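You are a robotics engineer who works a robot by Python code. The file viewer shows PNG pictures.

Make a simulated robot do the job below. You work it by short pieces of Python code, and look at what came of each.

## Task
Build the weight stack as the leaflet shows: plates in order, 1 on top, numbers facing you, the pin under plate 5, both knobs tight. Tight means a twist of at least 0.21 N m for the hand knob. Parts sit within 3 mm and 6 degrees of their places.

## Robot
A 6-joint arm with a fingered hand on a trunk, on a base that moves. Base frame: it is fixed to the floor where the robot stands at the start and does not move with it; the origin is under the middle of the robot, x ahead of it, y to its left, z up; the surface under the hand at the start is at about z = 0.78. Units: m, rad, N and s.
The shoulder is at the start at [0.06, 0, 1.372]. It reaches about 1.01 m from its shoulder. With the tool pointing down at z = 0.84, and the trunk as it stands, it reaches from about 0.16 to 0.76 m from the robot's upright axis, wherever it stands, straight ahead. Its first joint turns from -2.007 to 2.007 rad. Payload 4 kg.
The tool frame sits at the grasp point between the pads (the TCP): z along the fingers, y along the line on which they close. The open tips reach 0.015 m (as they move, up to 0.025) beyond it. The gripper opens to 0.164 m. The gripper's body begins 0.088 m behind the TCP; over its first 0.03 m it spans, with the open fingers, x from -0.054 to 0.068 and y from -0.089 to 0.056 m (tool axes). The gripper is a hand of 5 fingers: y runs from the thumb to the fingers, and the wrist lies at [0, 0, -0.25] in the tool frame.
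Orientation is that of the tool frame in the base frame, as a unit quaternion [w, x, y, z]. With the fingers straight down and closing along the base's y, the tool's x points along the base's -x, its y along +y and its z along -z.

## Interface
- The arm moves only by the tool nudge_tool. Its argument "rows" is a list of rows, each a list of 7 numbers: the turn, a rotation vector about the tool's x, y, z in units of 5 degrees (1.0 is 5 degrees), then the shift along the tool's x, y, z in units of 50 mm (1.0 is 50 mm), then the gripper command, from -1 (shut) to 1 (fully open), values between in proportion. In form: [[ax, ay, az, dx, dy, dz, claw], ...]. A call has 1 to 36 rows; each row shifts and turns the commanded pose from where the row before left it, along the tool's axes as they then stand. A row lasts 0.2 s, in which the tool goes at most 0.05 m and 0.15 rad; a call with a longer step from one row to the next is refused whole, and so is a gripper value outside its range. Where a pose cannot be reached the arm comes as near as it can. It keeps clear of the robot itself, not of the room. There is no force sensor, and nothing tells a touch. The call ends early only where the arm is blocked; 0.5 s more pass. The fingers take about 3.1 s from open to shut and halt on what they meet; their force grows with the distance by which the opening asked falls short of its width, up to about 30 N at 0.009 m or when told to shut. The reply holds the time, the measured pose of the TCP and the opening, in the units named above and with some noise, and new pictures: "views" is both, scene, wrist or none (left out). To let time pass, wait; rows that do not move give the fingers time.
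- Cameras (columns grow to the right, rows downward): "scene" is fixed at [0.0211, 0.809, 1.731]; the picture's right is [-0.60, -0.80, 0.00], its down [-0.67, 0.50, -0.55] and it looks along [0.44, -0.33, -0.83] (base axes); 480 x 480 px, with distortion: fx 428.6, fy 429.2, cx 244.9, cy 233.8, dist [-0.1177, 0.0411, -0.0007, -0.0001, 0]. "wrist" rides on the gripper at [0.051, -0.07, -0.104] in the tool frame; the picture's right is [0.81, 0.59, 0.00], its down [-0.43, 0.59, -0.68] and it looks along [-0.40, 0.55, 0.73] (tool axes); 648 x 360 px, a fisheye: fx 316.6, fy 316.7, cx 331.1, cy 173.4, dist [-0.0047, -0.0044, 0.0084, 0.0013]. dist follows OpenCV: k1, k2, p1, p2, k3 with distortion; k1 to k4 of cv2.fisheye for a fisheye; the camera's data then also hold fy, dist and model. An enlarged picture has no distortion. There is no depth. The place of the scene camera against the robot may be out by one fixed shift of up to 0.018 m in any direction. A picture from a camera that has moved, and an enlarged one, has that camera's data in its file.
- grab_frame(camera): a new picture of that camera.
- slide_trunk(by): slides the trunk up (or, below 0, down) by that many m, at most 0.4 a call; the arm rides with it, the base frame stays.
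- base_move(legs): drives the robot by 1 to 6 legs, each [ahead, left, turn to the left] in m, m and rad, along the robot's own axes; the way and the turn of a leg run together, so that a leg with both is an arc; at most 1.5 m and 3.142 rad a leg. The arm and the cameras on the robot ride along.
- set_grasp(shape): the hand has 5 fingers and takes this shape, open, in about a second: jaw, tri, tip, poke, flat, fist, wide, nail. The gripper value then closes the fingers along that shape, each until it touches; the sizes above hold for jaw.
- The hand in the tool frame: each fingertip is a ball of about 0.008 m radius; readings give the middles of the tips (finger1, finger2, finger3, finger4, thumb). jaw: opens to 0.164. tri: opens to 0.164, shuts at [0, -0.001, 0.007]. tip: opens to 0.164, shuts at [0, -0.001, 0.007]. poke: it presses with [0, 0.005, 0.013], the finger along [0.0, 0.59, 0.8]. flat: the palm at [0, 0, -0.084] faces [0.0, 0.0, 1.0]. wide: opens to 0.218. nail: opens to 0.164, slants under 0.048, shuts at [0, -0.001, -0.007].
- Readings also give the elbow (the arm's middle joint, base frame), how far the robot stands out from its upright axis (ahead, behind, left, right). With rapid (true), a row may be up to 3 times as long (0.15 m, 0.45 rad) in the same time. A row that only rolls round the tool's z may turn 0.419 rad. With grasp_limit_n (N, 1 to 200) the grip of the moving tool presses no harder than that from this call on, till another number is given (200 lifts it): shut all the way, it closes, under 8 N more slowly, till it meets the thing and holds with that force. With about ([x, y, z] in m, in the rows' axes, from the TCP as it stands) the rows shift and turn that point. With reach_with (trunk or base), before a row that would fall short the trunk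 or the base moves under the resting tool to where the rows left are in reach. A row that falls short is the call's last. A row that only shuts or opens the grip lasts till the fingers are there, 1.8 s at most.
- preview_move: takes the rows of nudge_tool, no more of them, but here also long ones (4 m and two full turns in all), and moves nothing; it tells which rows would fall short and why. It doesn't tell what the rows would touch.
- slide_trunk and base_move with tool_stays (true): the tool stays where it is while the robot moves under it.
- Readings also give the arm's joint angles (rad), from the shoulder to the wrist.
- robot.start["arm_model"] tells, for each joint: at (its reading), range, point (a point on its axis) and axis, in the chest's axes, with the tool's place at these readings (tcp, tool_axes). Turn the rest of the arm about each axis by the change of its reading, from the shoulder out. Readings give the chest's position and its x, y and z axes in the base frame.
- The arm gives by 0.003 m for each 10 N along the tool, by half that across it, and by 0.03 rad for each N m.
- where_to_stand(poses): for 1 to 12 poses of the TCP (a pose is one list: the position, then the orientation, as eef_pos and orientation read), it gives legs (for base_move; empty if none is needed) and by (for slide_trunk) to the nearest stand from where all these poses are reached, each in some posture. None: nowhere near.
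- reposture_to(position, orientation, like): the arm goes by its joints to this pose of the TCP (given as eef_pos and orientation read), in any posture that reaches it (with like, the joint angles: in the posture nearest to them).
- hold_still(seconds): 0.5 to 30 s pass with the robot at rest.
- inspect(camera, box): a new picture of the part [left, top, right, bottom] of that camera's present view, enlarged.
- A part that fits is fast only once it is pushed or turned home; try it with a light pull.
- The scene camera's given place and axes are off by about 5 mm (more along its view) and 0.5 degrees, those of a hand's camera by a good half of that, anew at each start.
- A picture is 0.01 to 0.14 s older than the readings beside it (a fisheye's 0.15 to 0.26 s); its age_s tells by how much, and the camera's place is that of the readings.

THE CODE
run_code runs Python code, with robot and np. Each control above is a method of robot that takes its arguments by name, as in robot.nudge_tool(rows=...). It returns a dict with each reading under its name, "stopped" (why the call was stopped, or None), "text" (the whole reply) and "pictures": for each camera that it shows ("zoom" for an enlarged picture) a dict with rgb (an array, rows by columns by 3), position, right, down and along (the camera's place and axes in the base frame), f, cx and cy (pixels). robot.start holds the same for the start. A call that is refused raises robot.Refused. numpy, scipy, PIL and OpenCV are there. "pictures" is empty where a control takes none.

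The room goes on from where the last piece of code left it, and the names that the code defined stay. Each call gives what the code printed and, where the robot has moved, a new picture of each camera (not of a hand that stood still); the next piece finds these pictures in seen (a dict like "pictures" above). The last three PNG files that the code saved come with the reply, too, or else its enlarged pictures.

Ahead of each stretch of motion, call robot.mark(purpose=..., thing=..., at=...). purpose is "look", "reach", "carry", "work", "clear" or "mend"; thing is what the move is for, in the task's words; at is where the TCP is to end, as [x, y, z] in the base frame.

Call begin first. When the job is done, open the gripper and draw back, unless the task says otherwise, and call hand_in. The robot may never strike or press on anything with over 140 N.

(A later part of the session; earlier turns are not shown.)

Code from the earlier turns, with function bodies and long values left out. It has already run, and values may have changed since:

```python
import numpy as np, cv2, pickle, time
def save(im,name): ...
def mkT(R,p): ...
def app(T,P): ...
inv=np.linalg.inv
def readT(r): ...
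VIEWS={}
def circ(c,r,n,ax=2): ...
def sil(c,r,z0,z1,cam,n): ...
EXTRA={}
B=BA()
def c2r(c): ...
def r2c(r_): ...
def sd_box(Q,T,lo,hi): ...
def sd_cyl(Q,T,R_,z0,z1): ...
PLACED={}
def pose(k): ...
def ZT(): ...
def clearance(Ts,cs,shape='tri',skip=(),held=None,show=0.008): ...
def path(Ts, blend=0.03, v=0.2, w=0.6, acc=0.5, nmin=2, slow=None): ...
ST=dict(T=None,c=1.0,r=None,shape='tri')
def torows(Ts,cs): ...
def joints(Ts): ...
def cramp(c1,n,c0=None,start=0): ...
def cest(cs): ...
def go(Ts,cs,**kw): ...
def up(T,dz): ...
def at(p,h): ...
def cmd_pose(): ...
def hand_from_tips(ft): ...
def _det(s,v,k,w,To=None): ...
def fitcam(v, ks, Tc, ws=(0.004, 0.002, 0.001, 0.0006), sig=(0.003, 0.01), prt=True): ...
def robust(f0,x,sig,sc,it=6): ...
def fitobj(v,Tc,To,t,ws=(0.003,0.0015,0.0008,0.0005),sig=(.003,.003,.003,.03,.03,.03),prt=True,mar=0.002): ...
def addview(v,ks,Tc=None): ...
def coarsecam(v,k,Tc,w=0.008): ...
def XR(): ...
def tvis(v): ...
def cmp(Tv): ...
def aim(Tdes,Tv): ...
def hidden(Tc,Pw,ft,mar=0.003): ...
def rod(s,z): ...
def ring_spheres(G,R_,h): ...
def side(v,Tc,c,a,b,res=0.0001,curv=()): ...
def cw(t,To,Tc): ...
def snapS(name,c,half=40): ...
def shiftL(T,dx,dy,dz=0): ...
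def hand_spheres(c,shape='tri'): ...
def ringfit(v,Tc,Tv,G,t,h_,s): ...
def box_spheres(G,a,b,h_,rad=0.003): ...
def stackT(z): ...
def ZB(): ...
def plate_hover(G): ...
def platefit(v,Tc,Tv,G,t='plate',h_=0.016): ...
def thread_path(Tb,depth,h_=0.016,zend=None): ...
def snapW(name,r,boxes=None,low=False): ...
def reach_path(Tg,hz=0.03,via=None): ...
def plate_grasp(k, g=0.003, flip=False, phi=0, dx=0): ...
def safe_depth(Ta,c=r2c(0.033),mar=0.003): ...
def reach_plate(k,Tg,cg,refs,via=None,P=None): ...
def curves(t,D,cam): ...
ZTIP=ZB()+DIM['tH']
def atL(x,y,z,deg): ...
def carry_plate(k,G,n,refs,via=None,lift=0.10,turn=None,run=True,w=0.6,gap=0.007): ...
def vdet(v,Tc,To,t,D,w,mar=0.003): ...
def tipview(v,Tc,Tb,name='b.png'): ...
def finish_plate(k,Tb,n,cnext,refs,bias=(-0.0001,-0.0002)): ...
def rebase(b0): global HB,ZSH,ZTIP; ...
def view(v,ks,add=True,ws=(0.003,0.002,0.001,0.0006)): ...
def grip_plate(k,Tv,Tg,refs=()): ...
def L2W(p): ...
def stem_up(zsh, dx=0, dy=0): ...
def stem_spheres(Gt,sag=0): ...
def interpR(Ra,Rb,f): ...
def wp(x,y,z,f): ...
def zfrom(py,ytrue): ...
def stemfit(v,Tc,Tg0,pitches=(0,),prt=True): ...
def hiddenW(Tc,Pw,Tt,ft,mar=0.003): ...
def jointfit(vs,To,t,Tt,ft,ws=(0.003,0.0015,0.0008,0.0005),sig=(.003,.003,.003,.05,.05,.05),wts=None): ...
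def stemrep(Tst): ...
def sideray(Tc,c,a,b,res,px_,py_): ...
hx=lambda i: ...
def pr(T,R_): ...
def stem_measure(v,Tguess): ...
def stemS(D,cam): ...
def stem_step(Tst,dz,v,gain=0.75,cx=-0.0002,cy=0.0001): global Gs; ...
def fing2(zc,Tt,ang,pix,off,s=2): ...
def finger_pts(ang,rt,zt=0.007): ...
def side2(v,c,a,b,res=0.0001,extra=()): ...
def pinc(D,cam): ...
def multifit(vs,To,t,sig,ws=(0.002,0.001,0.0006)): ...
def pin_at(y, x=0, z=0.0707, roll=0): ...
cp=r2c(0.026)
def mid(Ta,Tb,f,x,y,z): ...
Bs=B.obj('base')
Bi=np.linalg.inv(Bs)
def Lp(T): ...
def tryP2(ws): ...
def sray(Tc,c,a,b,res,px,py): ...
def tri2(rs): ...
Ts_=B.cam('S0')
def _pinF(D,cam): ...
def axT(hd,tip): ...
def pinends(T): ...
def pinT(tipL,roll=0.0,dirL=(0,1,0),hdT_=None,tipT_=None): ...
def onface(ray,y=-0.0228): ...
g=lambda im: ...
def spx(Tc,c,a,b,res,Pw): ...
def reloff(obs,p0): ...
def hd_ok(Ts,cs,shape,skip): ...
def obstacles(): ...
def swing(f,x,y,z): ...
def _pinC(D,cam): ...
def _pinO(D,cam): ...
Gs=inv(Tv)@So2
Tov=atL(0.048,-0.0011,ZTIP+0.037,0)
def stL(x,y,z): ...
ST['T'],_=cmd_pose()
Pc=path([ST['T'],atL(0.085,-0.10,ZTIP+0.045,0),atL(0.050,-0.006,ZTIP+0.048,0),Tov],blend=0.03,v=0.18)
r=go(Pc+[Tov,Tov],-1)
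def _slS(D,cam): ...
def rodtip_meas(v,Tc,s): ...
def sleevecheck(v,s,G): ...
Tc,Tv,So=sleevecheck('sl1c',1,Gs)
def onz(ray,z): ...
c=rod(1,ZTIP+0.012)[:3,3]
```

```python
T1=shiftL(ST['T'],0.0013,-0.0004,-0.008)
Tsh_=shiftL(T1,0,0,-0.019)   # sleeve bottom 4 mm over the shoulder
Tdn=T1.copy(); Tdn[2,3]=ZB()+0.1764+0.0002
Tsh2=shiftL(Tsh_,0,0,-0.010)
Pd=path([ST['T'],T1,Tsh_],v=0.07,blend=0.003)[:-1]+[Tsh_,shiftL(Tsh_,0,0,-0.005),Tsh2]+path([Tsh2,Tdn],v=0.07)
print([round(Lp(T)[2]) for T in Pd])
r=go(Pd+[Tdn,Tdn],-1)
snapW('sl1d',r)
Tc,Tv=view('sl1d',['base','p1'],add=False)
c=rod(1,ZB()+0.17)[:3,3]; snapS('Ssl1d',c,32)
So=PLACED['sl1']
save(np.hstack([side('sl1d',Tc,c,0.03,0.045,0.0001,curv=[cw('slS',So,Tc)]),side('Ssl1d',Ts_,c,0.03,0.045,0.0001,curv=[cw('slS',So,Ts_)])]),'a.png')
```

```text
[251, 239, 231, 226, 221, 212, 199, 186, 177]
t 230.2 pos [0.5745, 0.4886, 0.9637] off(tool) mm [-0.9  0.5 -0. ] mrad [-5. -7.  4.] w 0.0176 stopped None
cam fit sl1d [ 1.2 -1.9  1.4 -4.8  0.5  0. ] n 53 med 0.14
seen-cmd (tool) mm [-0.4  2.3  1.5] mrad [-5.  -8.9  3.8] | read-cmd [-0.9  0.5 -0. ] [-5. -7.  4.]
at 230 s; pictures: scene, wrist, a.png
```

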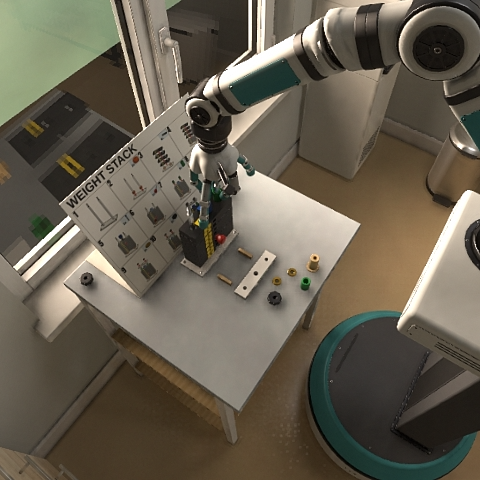

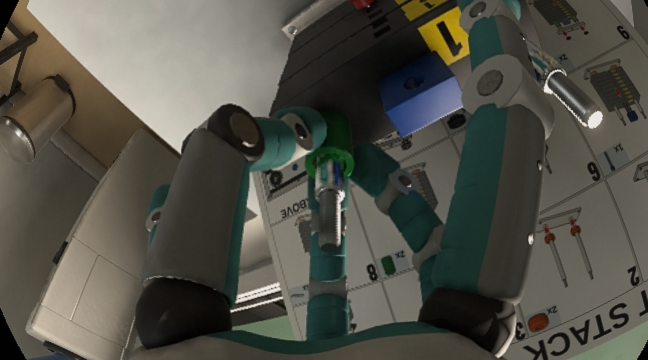

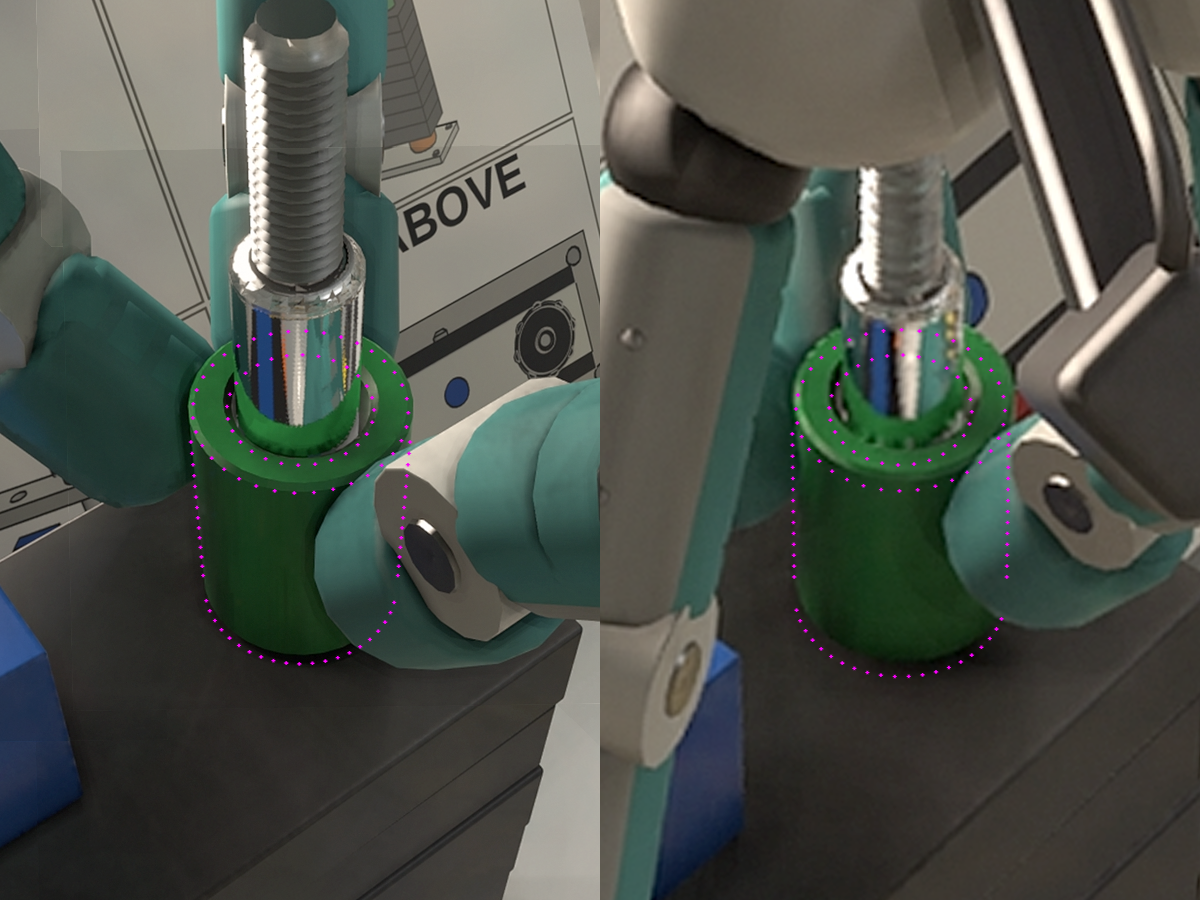

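```python
p=Lp(pose('sl2'))/1000
Tsg=atL(p[0],p[1],ZT()+0.030,0); Tsh=up(Tsg,0.028)
T0=ST['T'].copy(); Tu=T0.copy(); Tu[2,3]=ZTIP+0.032
Ps=path([T0,Tu,atL(0.047,-0.075,ZTIP+0.030,0),atL(p[0],p[1]+0.015,ZT()+0.11,0),Tsh],blend=0.025,v=0.22)
joints(Ps); print([Lp(T).round(0) for T in Ps])
clearance(Ps,[cp]*len(Ps),shape='tri',skip=('sl2',),show=0.015)
```

```text
q min [-0.36  0.32  1.58 -0.    0.24  0.2 ] max [-0.19  0.64  2.39 -0.    1.02  0.37] end [-0.36  0.51  2.39 -0.    0.24  0.37] err 0.0000 step 0.16
[array([ 49.,  -2., 188.]), array([ 49.,  -2., 219.]), array([ 49., -10., 253.]), array([ 48., -52., 252.]), array([ 46., -90., 238.]), array([  45., -122.,  209.]), array([  44., -154.,  180.]), array([  43., -186.,  152.]), array([  42., -218.,  123.]), array([  41., -244.,   91.]), array([  41., -253.,   62.]), array([  41., -256.,   51.])]
clear: sl1/f2 6.2@0, sl1/f3 7.7@0, sl1/th 9.5@0, rodR/f2 10.0@0, rodR/f3 11.6@0, tipR/f2 12.0@0, rodR/th 13.5@0, tipR/f3 13.6@0 (12 rows)
at 230 s; pictures: none, as the robot has not moved
```

```python
robot.mark(purpose='clear',thing='green sleeve',at=[float(x) for x in Tu[:3,3]])
r=go([T0],[cp])
robot.mark(purpose='reach',thing='green sleeve',at=[float(x) for x in Tsg[:3,3]])
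r=go(Ps+[Tsh,Tsh],cp)
snapW('sl2a',r)
Tc,Tv=view('sl2a',['sl2','wa1','wa2','kn1','bar'],add=False)
So=fitobj('sl2a',Tc,pose('sl2'),'sleeve',sig=(0.002,0.002,0.0005,0.003,0.003,0.001))
o=(inv(Tv)@So)[:3,3]; print('sleeve top in tool',o*1000)
c=rod(1,ZB()+0.17)[:3,3]; snapS('Ssl1e',c,32)
save(side('Ssl1e',Ts_,c,0.03,0.045,0.0001,curv=[cw('slS',PLACED['sl1'],Ts_)]),'a.png')
```

```text
t 231.9 pos [0.5744, 0.4884, 0.9644] off(tool) mm [-1.1  0.4 -0.7] mrad [-5. -7.  4.] w 0.0372 stopped None
t 234.8 pos [0.3313, 0.4164, 0.8384] off(tool) mm [ 1.3  1.4 -0.7] mrad [-5. -7.  4.] w 0.0372 stopped None
cam fit sl2a [-0.1 -0.4 -0.1  2.3  0.4 -1.1] n 150 med 0.18
seen-cmd (tool) mm [0.4 2.3 0. ] mrad [-2.  -5.9  4.4] | read-cmd [ 1.3  1.4 -0.7] [-5. -7.  4.]
obj fit sleeve [-0.2  0.2 -0.  -0.2  0.1  0. ] +- [0.2 0.3 0.5 3.  3.  1. ] n 38 med 0.22
sleeve top in tool [-0.051  -2.1255 28.1484]
at 235 s; pictures: scene, wrist, a.png
```

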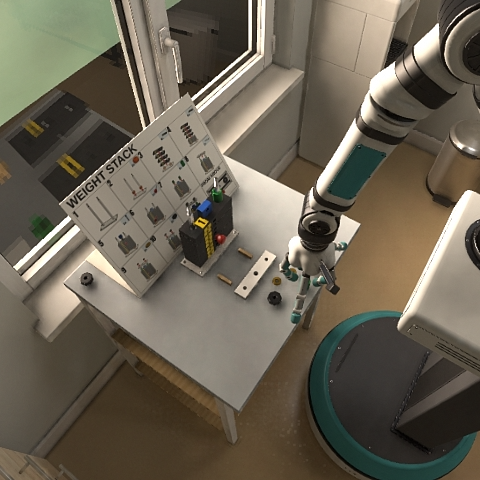

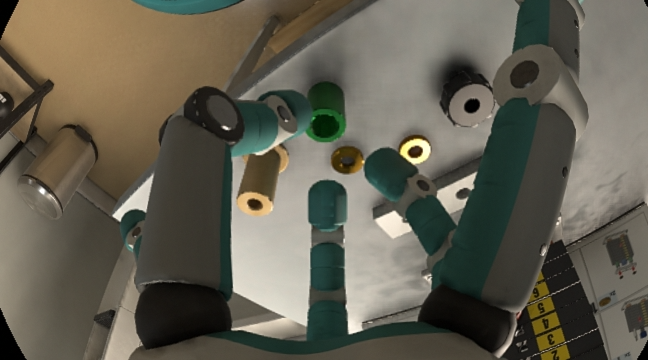

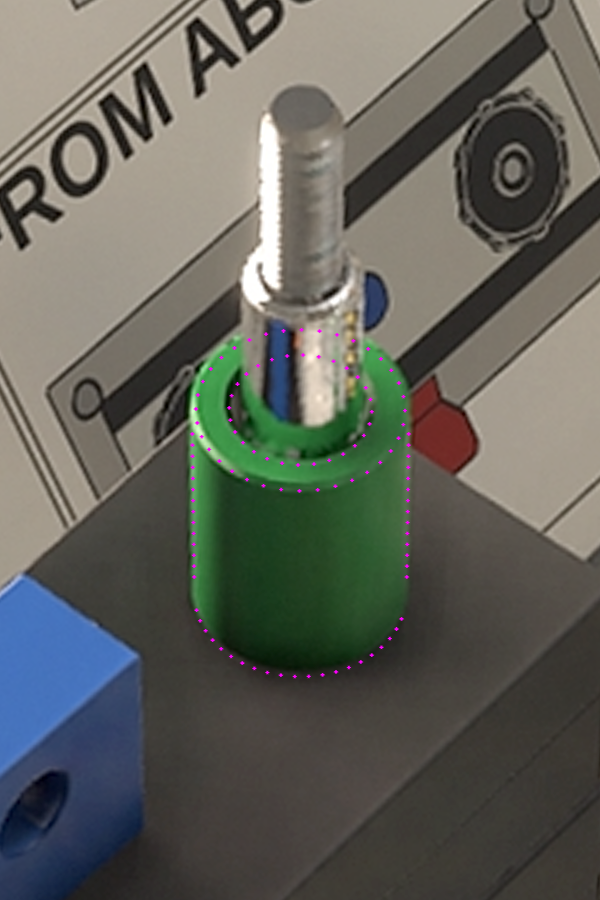

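```python
Tg=Tsg@mkT(np.eye(3),np.array([o[0]*0.8,o[1]*0.8,0]))
Pd=path([ST['T'],Tg],v=0.08)
r=go(Pd+[Tg],[cp]*(len(Pd)-1)+[r2c(0.023),-1],grasp_limit_n=15)
print(r['fingertips'])
PLACED['sl2']=stL(-0.048,0,0.1764)
Tov=atL(-0.048+0.0005,-0.0011,ZTIP+0.037,0)
Pc=path([Tg,up(Tg,0.06),atL(-0.025,-0.085,ZTIP+0.047,0),atL(-0.046,-0.006,ZTIP+0.048,0),Tov],blend=0.03,v=0.2)
joints(Pc); print([Lp(T).round(0) for T in Pc])
clearance(Pc,[r2c(0.017)]*len(Pc),shape='held',skip=('sl2',),show=0.02)
ft=np.array(r['fingertips']); assert 0.013<-ft[4,1]<0.02
robot.mark(purpose='carry',thing='green sleeve',at=[float(x) for x in atL(-0.048,-0.0011,ZB()+0.1764,0)[:3,3]])
r=go(Pc+[Tov,Tov],-1)
snapW('sl2c',r)
Tc,Tv,So=sleevecheck('sl2c',-1,Gs)
print(Lp(readT(r)@Gs), Lp(Tv@Gs))
```

```text
t 237.3 pos [0.3295, 0.4131, 0.8075] off(tool) mm [-1.2  0.3  2.2] mrad [-5. -7.  4.] w 0.0181 stopped None
[[0.1046, -0.0335, -0.0049], [0.0074, 0.0128, 0.0057], [-0.0077, 0.0126, 0.0061], [-0.1039, -0.0346, -0.0034], [-0.0004, -0.0169, 0.0062]]
q min [-0.36  0.32  1.44 -0.    0.2   0.35] max [-0.35  0.61  2.4  -0.    1.09  0.37] end [-0.35  0.61  1.44 -0.    1.09  0.35] err 0.0000 step 0.15
[array([  41., -258.,   33.]), array([  41., -258.,   62.]), array([  37., -247.,   94.]), array([  27., -222.,  121.]), array([  18., -197.,  148.]), array([   8., -172.,  174.]), array([  -1., -148.,  201.]), array([ -10., -123.,  227.]), array([-20., -98., 254.]), array([-29., -68., 269.]), array([-39., -32., 269.]), array([-46.,  -7., 265.]), array([-47.,  -1., 258.])]
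clear: all over 20 mm (13 rows)
t 240.5 pos [0.5428, 0.5818, 1.0448] off(tool) mm [0.7 0.4 0.6] mrad [-3. -5.  4.] w 0.0185 stopped None
cam fit sl2c [-1.6 -3.3  1.1 -5.5  5.2  4.4] n 73 med 0.15
seen-cmd (tool) mm [-0.5  2.   2.6] mrad [-11.   -3.6   3.8] | read-cmd [0.7 0.4 0.6] [-3. -5.  4.]
joint [ -2.3  -1.6   1.9   3.6 -76.8   0. ] +- [0.2 0.3 0.4 6.  4.5 1. ] [(89, 0.15), (32, 0.19)]
top/bottom [[-49.2953   0.4297 257.5057]
 [-47.4755   0.8803 227.5644]]
[-48.1821   0.3871 257.6604] [-46.9677   2.0433 255.6271]
at 241 s; pictures: scene, wrist, a.png
```

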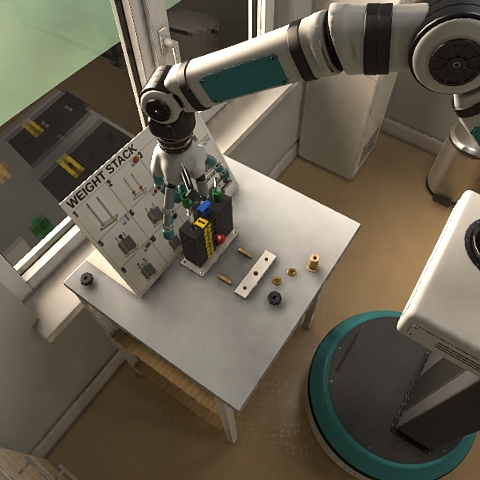

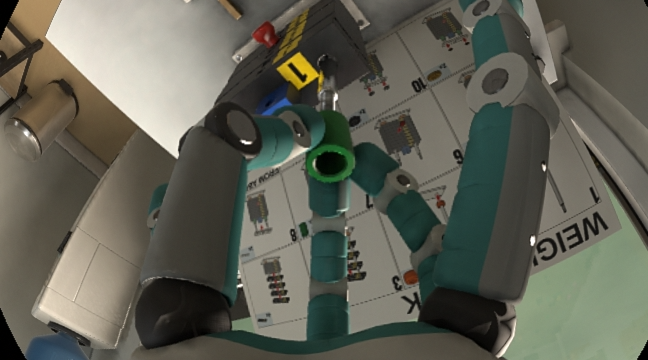

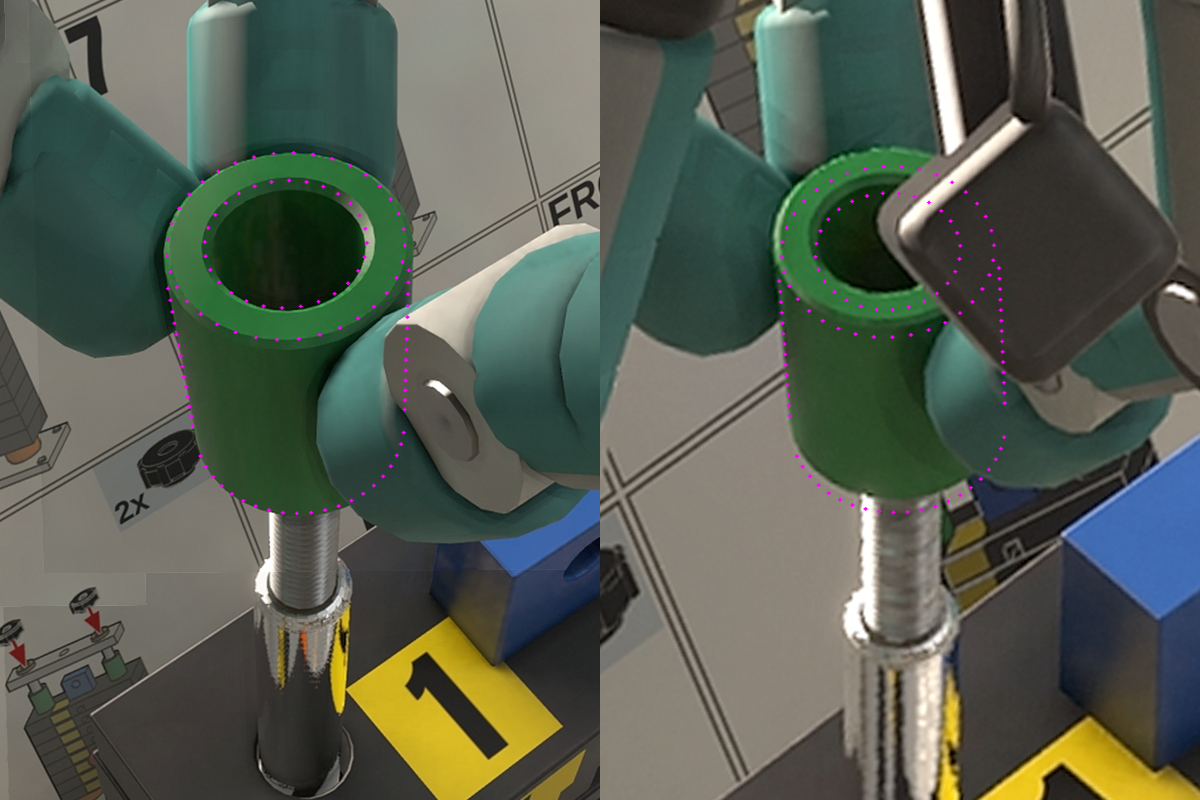

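```python
from scipy.spatial.transform import Rotation as Rot
def rotabout(T,p,rv):
    R=Rot.from_rotvec(rv).as_matrix(); return mkT(R@T[:3,:3],p+R@(T[:3,3]-p))
ax=So[:3,2]; rv=np.cross(ax,[0,0,1.]); print(rv)
pb=app(ST['T']@inv(Tv)@So,np.array([[0,0,-0.03]]))[0]
T1=shiftL(rotabout(ST['T'],pb,rv*0.9),0.0,-0.0002,-0.008)
Tsh_=shiftL(T1,0,0,-0.018)
Tdn=T1.copy(); Tdn[2,3]=ZB()+0.1764-0.0006
Tsh2=shiftL(Tsh_,0,0,-0.010)
Pd=[T1,shiftL(T1,0,0,-0.010),Tsh_,shiftL(Tsh_,0,0,-0.005),Tsh2]+path([Tsh2,Tdn],v=0.07)
print([Lp(T).round(1) for T in Pd])
clearance(Pd,[r2c(0.018)]*len(Pd),shape='held',skip=('sl2',),show=0.012)
clearance(Pd[-1:],[cp],shape='tri',skip=('sl2',),show=0.012)
r=go(Pd+[Tdn,Tdn],-1)
snapW('sl2d',r)
Tc,Tv=view('sl2d',['base','p1'],add=False)
c=rod(-1,ZB()+0.17)[:3,3]; snapS('Ssl2d',c,32)
So=PLACED['sl2']
save(np.hstack([side('sl2d',Tc,c,0.03,0.045,0.0001,curv=[cw('slS',So,Tc)]),side('Ssl2d',Ts_,c,0.03,0.045,0.0001,curv=[cw('slS',So,Ts_)])]),'a.png')
```

```text
[ 0.0525  0.0339 -0.    ]
[array([-46. ,  -0.9, 250.2]), array([-46. ,  -0.9, 240.2]), array([-46. ,  -0.9, 232.2]), array([-46. ,  -0.9, 227.2]), array([-46. ,  -0.9, 222.2]), array([-46. ,  -0.9, 212.4]), array([-46. ,  -0.9, 199. ]), array([-46. ,  -0.9, 185.6]), array([-46. ,  -0.9, 175.8])]
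clear: rodL/f2 2.2@6, tipL/f2 4.2@4, rodL/f3 4.3@6, rodL/th 5.1@6, tipL/f3 6.3@3, tipL/th 7.1@4, sl1/f4 9.5@8, head/f3 10.0@8 (9 rows)
clear: rodL/f2 10.2@0, head/f3 10.8@0 (1 rows)
t 242.8 pos [0.5434, 0.5799, 0.964] off(tool) mm [ 0.3  0.1 -1.1] mrad [-1. -9.  5.] w 0.0185 stopped None
cam fit sl2d [-0.8 -0.9  5.1 -0.9  2.7  3. ] n 33 med 0.08
seen-cmd (tool) mm [-1.1  3.1  4.4] mrad [-2.8 -5.3  4. ] | read-cmd [ 0.3  0.1 -1.1] [-1. -9.  5.]
at 243 s; pictures: scene, wrist, a.png
```

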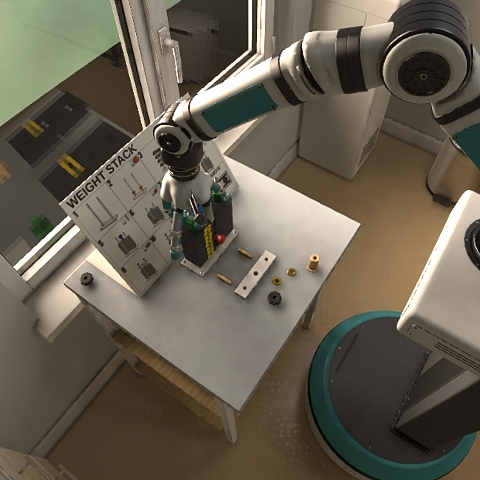

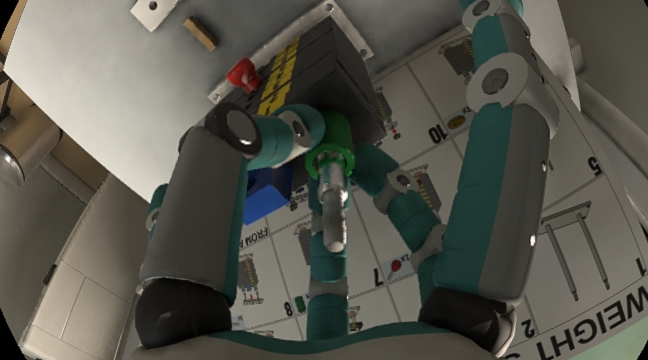

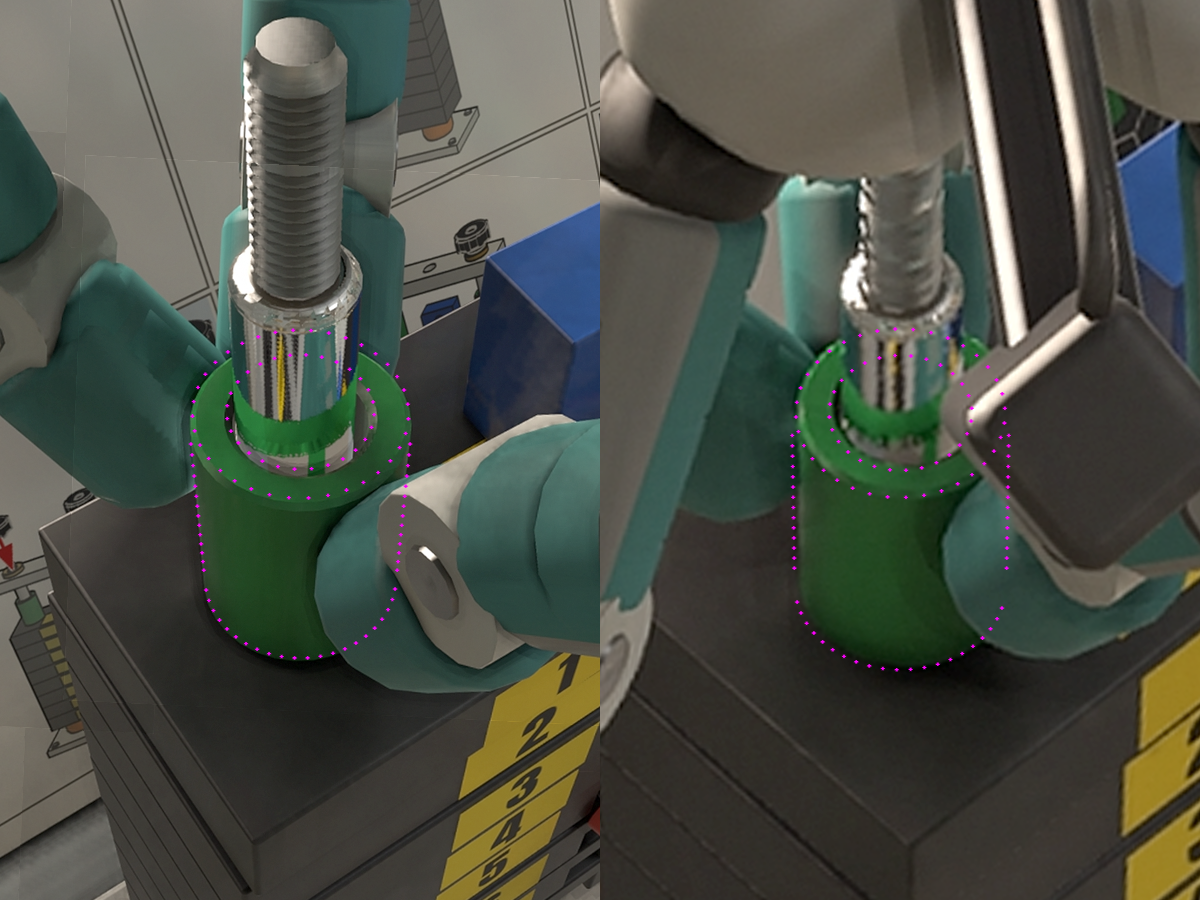

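```python
Tbar=pose('bar'); print(Bi@Tbar)
yaw=np.degrees(np.arctan2((Bi@Tbar)[1,0],(Bi@Tbar)[0,0])); print(yaw)
yb=((yaw+90)%180)-90
pb=app(Bi@Tbar,np.zeros((1,3)))[0]
cb=r2c(0.035)
Tbg=atL(pb[0],pb[1],ZT()+0.0163,yb)@mkT(np.eye(3),np.array([0,0.0025,0])); Tbh=up(Tbg,0.028)
T0=ST['T'].copy(); Tu=atL(-0.0475,-0.002,ZTIP+0.032,0)
Ps=path([T0,Tu,atL(-0.035,-0.075,ZTIP+0.030,0),shiftL(Tbh,0,-0.005,0.08),Tbh],blend=0.025,v=0.22)
joints(Ps); print([Lp(T).round(0) for T in Ps])
cs=[cp]*3+[cb]*(len(Ps)-3)
clearance(Ps,cs,shape='tri',skip=('bar',),show=0.015)
clearance([Tbg],[cb],shape='tri',skip=('bar',),show=0.015)
clearance([Tbg],[r2c(0.026)],shape='held',skip=('bar',),show=0.015)
```

```text
[[ 1.      0.0007  0.      0.    ]
 [-0.0007  1.      0.     -0.1398]
 [ 0.      0.      1.      0.0045]
 [ 0.      0.      0.      1.    ]]
-0.0376461686090181
q min [-0.37  0.43  1.48 -0.    0.44  0.3 ] max [-0.33  0.71  2.04  0.06  1.06  0.38] end [-0.35  0.71  2.   -0.    0.44  0.36] err 0.0000 step 0.17
[array([-46.,  -1., 187.]), array([-47.,  -2., 218.]), array([-46., -10., 253.]), array([-39., -52., 252.]), array([-30., -84., 234.]), array([ -21., -102.,  196.]), array([ -11., -121.,  159.]), array([  -1., -140.,  121.]), array([   0., -140.,   79.]), array([   0., -138.,   49.]), array([   0., -137.,   37.])]
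clear: sl2/f2 6.3@0, sl2/f3 7.5@0, sl2/th 9.0@0, rodL/f2 10.2@0, rodL/f3 12.0@0, tipL/f2 12.1@1, head/f3 12.6@0, rodL/th 13.2@0, tipL/f3 13.4@1 (11 rows)
clear: sup1/f3 1.6@0, table/f2 2.3@0, table/f3 2.3@0, table/th 2.3@0, wa1/th 6.1@0 (1 rows)
clear: table/f1 2.3@0, table/f2 2.3@0, table/f3 2.3@0, table/f4 2.3@0, table/th 2.3@0, sup1/f3 5.9@0, wa1/th 10.5@0 (1 rows)
at 243 s; pictures: none, as the robot has not moved
```

```python
cb=r2c(0.0325)
clearance([Tbg],[cb],shape='tri',skip=('table',),show=0.015)
robot.mark(purpose='clear',thing='green sleeve',at=[float(x) for x in Tu[:3,3]])
r=go([T0],[cp])
robot.mark(purpose='reach',thing='top bar',at=[float(x) for x in Tbg[:3,3]])
cs=[cp]*3+[cb]*(len(Ps)-3)
r=go(Ps+[Tbh,Tbh],cs+[cb,cb])
snapW('bara',r)
Tc,Tv=view('bara',['bar','wa1','wa2','kn1','base'],add=False)
Bo=fitobj('bara',Tc,pose('bar'),'bar',sig=(0.002,0.002,0.0005,0.003,0.003,0.02))
print(inv(Tv)@Bo)
c=stL(0,0,0.185)[:3,3]; snapS('Ssl2e',c,45)
save(side('Ssl2e',Ts_,c,0.08,0.07,0.00016,curv=[cw('slS',PLACED['sl1'],Ts_),cw('slS',PLACED['sl2'],Ts_)]),'a.png')
```

```text
clear: sup1/f3 3.0@0, bar/f2 4.8@0, bar/f3 4.8@0, bar/th 6.0@0, wa1/th 7.1@0 (1 rows)
t 244.5 pos [0.5432, 0.5798, 0.9639] off(tool) mm [ 0.3 -0.1 -1. ] mrad [ 0. -8.  2.] w 0.0361 stopped None
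t 247.2 pos [0.4287, 0.4915, 0.8245] off(tool) mm [-0.1 -0.7 -0.5] mrad [-3. -8.  3.] w 0.0498 stopped None
cam fit bara [ 1.8  0.4  0.4  1.3 -1.  -0.7] n 141 med 0.14
seen-cmd (tool) mm [0.1 0.8 0.4] mrad [ 2. -8.  5.] | read-cmd [-0.1 -0.7 -0.5] [-3. -8.  3.]
obj fit bar [ 0.   0.1 -0.1 -0.8 -0.9 -1.9] +- [0.1 0.1 0.2 2.9 2.5 2. ] n 66 med 0.09
[[-1.      0.003  -0.0071  0.0001]
 [ 0.003   1.     -0.0011 -0.0032]
 [ 0.0071 -0.0011 -1.      0.0322]
 [ 0.      0.      0.      1.    ]]
at 247 s; pictures: scene, wrist, a.png
```

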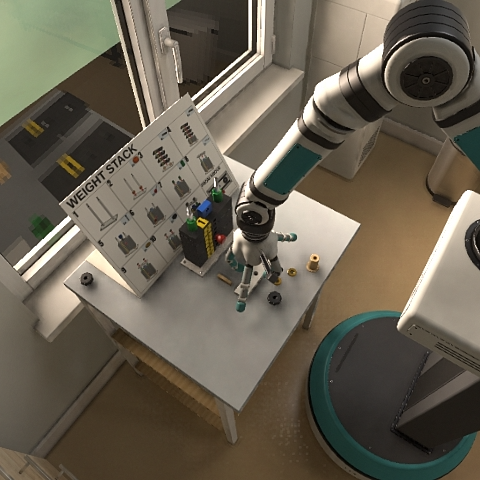

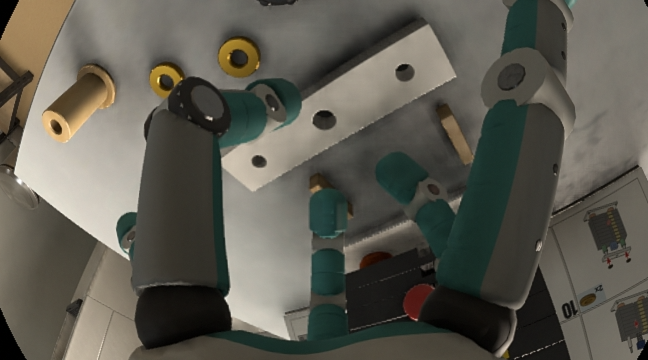

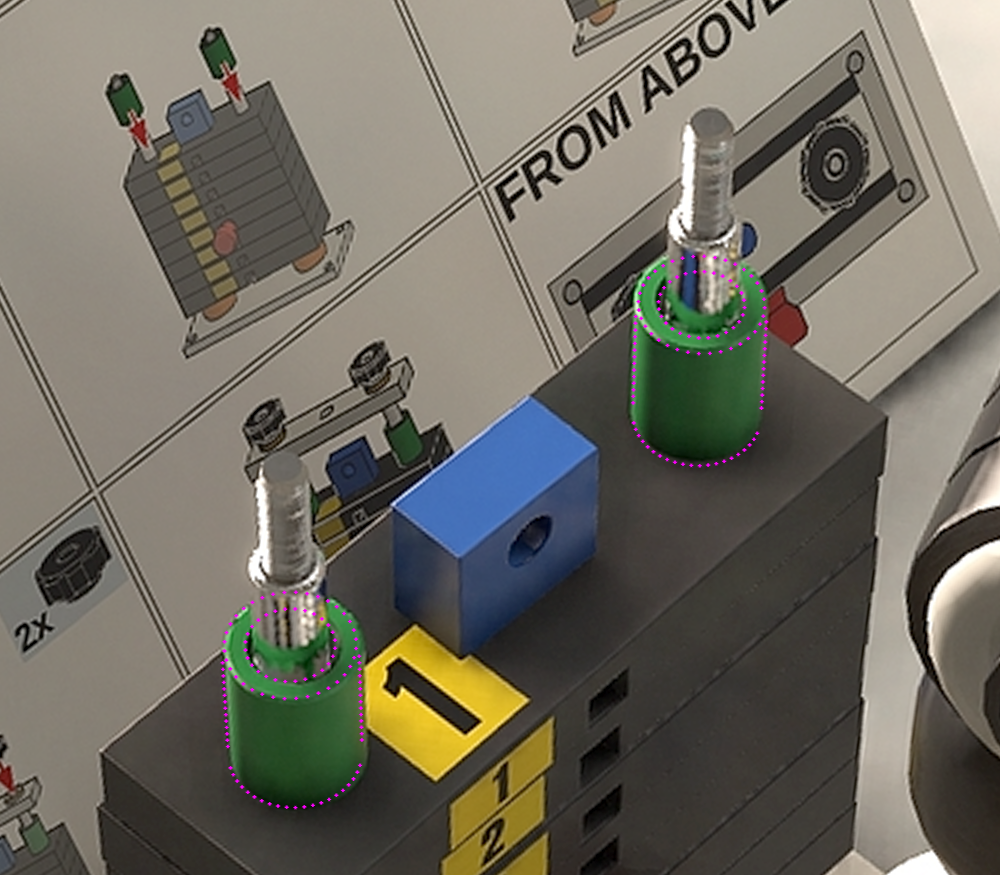

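```python
Tg=Tbg@mkT(np.eye(3),np.array([0,-0.0004,0.0002]))
Pd=path([ST['T'],Tg],v=0.075)
r=go(Pd+[Tg],[cb]*len(Pd)+[-1],grasp_limit_n=18)
print(r['fingertips'])
snapW('barb',r)
Tc,Tv=view('barb',['wa1','wa2','kn1','base'],add=False)
Bo2=fitobj('barb',Tc,Bo,'bar',sig=(0.002,0.002,0.001,0.03,0.02,0.02))
Gb=inv(Tv)@Bo2; print(Gb)
save(side('barb',Tc,Bo[:3,3],0.08,0.06,0.00016,curv=[cw('bar',Bo2,Tc)]),'a.png')
```

```text
t 249.8 pos [0.4292, 0.4909, 0.7952] off(tool) mm [-0.9  0.   0.6] mrad [-3. -8.  3.] w 0.0337 stopped None
[[0.0971, -0.0311, 0.0024], [0.0107, 0.0172, 0.0051], [-0.0105, 0.0185, 0.0049], [-0.1022, -0.0326, -0.001], [-0.0001, -0.025, 0.0057]]
cam fit barb [ 0.6 -1.  -0.6  1.2 -0.8  0.1] n 77 med 0.16
seen-cmd (tool) mm [-0.9  0.6  0.5] mrad [ 0.8 -8.7  4.6] | read-cmd [-0.9  0.   0.6] [-3. -8.  3.]
obj fit bar [ 0.2 -0.1  0.2  1.4 -3.8 -1.5] +- [0.1 0.2 0.3 8.2 4.7 3.4] n 64 med 0.08
[[-1.      0.0012 -0.0041  0.0007]
 [ 0.0012  1.     -0.0013 -0.0027]
 [ 0.0041 -0.0013 -1.      0.0036]
 [ 0.      0.      0.      1.    ]]
at 250 s; pictures: scene, wrist, a.png
```

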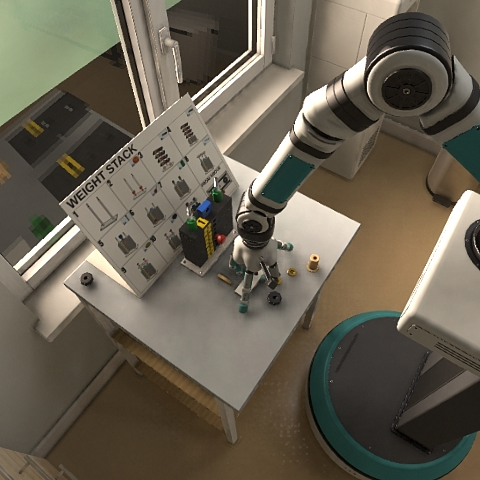

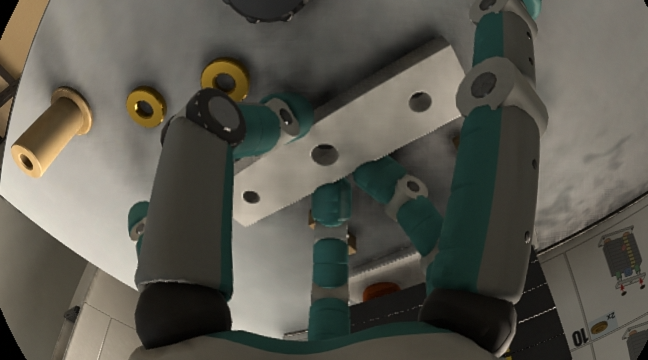

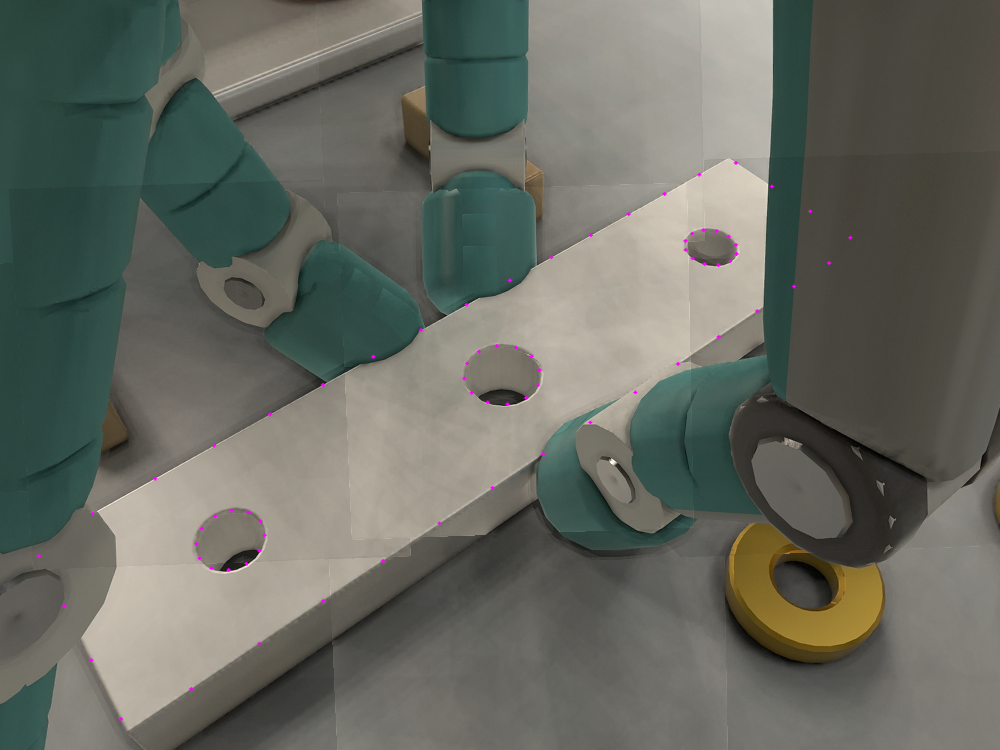

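```python
def barT(zTop,G):
    return stL(0,0,zTop)@inv(G)
Tov=barT(ZTIP-ZB()+0.018,Gb); print(Bi@Tov)
Tov=atL(Lp(Tov)[0]/1000,Lp(Tov)[1]/1000,Tov[2,3],0)
T0=ST['T']
Pc=path([T0,up(T0,0.05),shiftL(Tov,0,-0.085,0.008),shiftL(Tov,0,-0.004,0.012),Tov],blend=0.03,v=0.18)
joints(Pc); print([Lp(T).round(0) for T in Pc])
clearance(Pc,[r2c(0.025)]*len(Pc),shape='held',skip=('bar','table'),show=0.02)
PLACED['bar']=stL(0,0,0.2093)
robot.mark(purpose='carry',thing='top bar',at=[float(x) for x in barT(0.2093,Gb)[:3,3]])
r=go(Pc+[Tov,Tov],-1)
print(r['fingertips'])
snapW('barc',r)
Tc,Tv=view('barc',['base','p1','sl1','sl2'],add=False)
Bo=fitobj('barc',Tc,Tv@Gb,'bar',sig=(0.002,0.002,0.001,0.05,0.03,0.02))
print(inv(Tv)@Bo); print(app(Bi@Bo,np.array([[-0.048,0,-0.012],[0.048,0,-0.012]]))*1000)
c=stL(0,0,0.222)[:3,3]; snapS('Sbarc',c,50)
save(side('barc',Tc,c,0.09,0.07,0.00016,curv=[cw('bar',Bo,Tc),cw('rodtop',rod(1,ZTIP),Tc),cw('rodtop',rod(-1,ZTIP),Tc)]),'a.png')
save(side('Sbarc',Ts_,c,0.09,0.07,0.00016,curv=[cw('bar',Bo,Ts_)]),'b.png')
```

```text
[[-1.      0.0012  0.0041  0.0007]
 [ 0.0012  1.     -0.0013  0.0027]
 [-0.0041 -0.0013 -1.      0.2429]
 [ 0.      0.      0.      1.    ]]
q min [-0.35  0.39  1.5  -0.    0.41  0.27] max [-0.27  0.75  2.   -0.    1.04  0.36] end [-0.27  0.6   1.5  -0.    1.04  0.27] err 0.0000 step 0.13
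[array([   0., -138.,   19.]), array([   0., -138.,   47.]), array([   0., -132.,   79.]), array([   0., -122.,  112.]), array([   0., -113.,  144.]), array([   0., -104.,  176.]), array([  1., -95., 208.]), array([  1., -85., 240.]), array([  1., -60., 252.]), array([  1., -27., 254.]), array([  1.,  -2., 250.]), array([  1.,   3., 243.])]
clear: sup1/f3 13.0@0, wa1/th 17.8@0 (12 rows)
t 252.7 pos [0.5624, 0.537, 1.0308] off(tool) mm [ 0.2  0.5 -0.8] mrad [-3. -8.  4.] w 0.0334 stopped None
[[0.0904, -0.0291, 0.0051], [0.0109, 0.0171, 0.0048], [-0.0109, 0.0168, 0.0049], [-0.0959, -0.0314, 0.002], [-0.0001, -0.025, 0.0057]]
cam fit barc [ 0.4 -0.4 -0.  -6.4  3.9  0.7] n 110 med 0.15
seen-cmd (tool) mm [ 0.   1.5 -0.3] mrad [-6.6 -6.2  3.2] | read-cmd [ 0.2  0.5 -0.8] [-3. -8.  4.]
obj fit bar [ -0.3  -0.5  -0.2   5.7 -13.7   6.6] +- [0.1 0.2 0.3 9.  5.3 3.7] n 63 med 0.10
[[-0.9999  0.0078  0.0096  0.001 ]
 [ 0.0077  0.9999 -0.0071 -0.0033]
 [-0.0097 -0.007  -0.9999  0.0039]
 [ 0.      0.      0.      1.    ]]
[[-48.1107   0.9507 226.5577]
 [ 47.8763   1.3789 228.0813]]
at 253 s; pictures: scene, wrist, a.png, b.png
```

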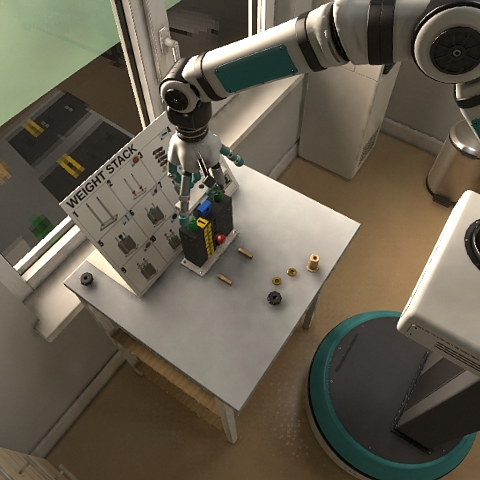

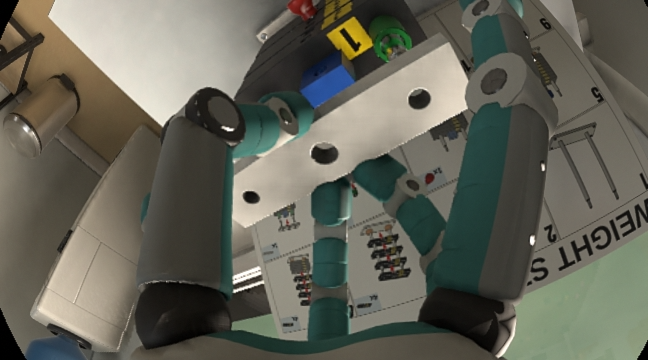

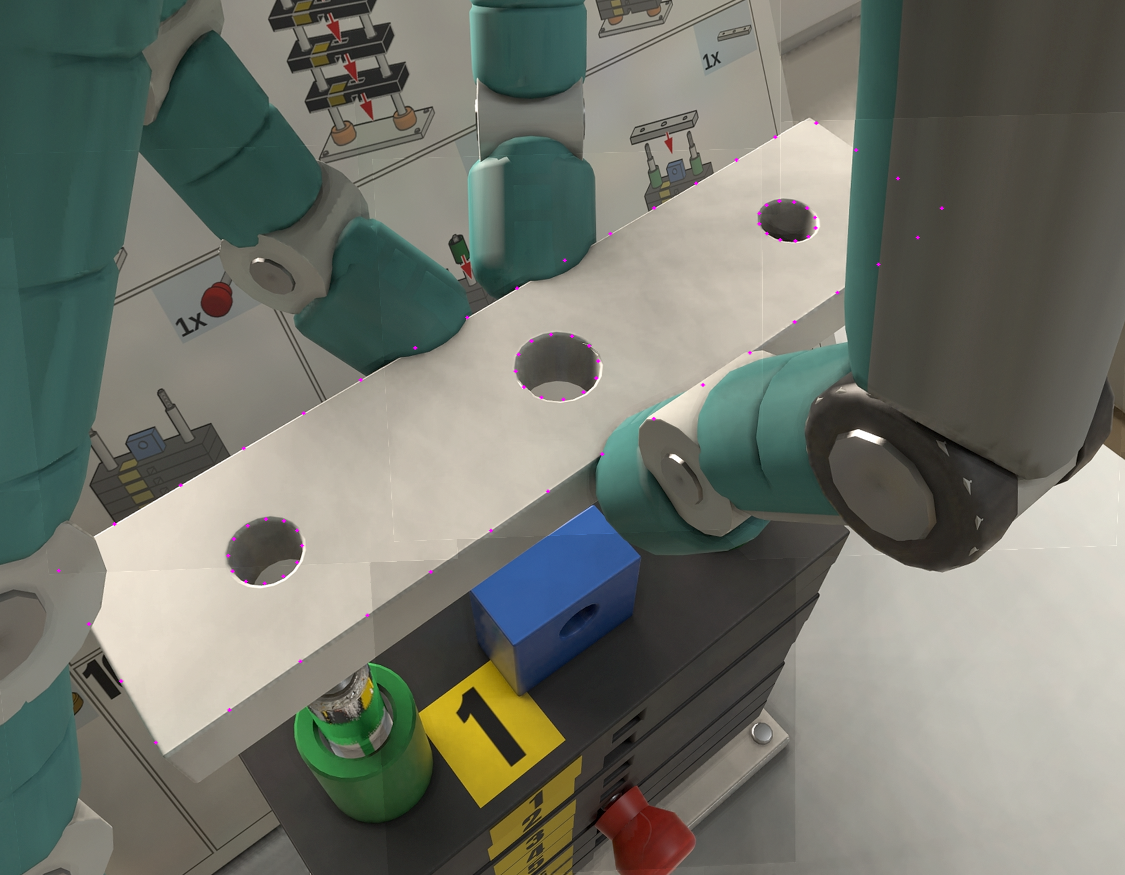

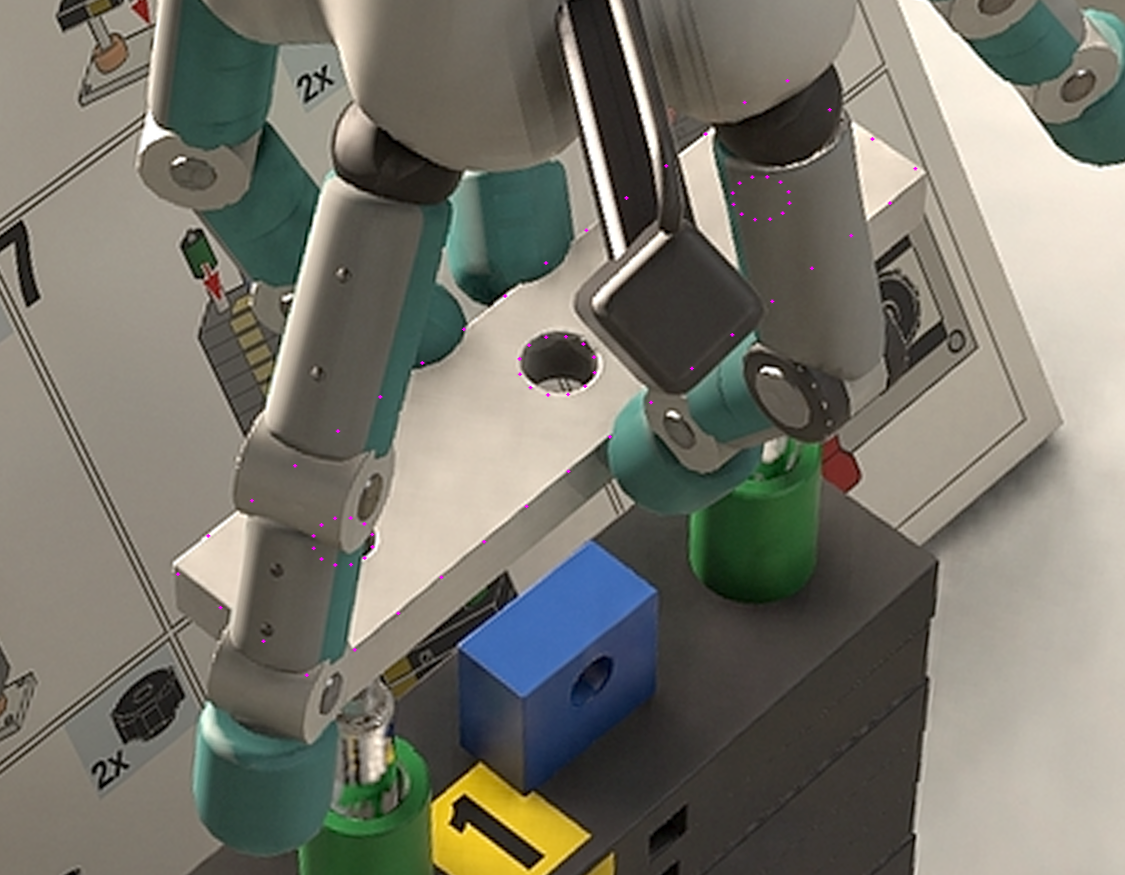

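```python
T0=ST['T']; pc=(T0@inv(Tv)@Bo)[:3,3]
T1=rotabout(T0,pc,Bs[:3,:3]@np.array([0,0.010,-0.003]))
T1=shiftL(T1,0.0,-0.0009,-0.004)
T2=shiftL(T1,0,0,-0.009)
Pd=[T1,shiftL(T1,0,0,-0.0045),T2]
r=go(Pd+[T2,T2],-1)
print(r['fingertips'])
snapW('bard',r)
Tc,Tv=view('bard',['base','p1','sl1','sl2'],add=False)
Bo=fitobj('bard',Tc,Tv@Gb,'bar',sig=(0.002,0.002,0.002,0.05,0.05,0.02))
print(inv(Tv)@Bo); print(app(Bi@Bo,np.array([[-0.048,0,-0.012],[0.048,0,-0.012]]))*1000)
save(side('bard',Tc,c,0.09,0.07,0.00016,curv=[cw('bar',Bo,Tc)]),'a.png')
```

```text
t 253.8 pos [0.561, 0.5371, 1.0175] off(tool) mm [ 0.8  0.1 -0.5] mrad [-4. -5.  4.] w 0.0343 stopped None
[[0.0904, -0.0291, 0.0051], [0.0109, 0.0171, 0.0048], [-0.0109, 0.0168, 0.0049], [-0.0959, -0.0314, 0.002], [-0.0001, -0.025, 0.0057]]
cam fit bard [ 0.8 -2.1  2.7 -3.1  3.8  2.7] n 127 med 0.32
seen-cmd (tool) mm [0.4 2.3 3.2] mrad [-8.2 -4.6  0.9] | read-cmd [ 0.8  0.1 -0.5] [-4. -5.  4.]
obj fit bar [ -0.2  -0.4  -0.2   0.1 -13.8   3. ] +- [0.1 0.2 0.3 8.7 5.2 3.6] n 63 med 0.07
[[-0.9999  0.0042  0.0098  0.0009]
 [ 0.0042  1.     -0.0015 -0.0032]
 [-0.0098 -0.0014 -1.      0.0038]
 [ 0.      0.      0.      1.    ]]
[[-48.5221   1.0729 210.6593]
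 [ 47.477    1.0946 211.0817]]
at 254 s; pictures: scene, wrist, a.png
```

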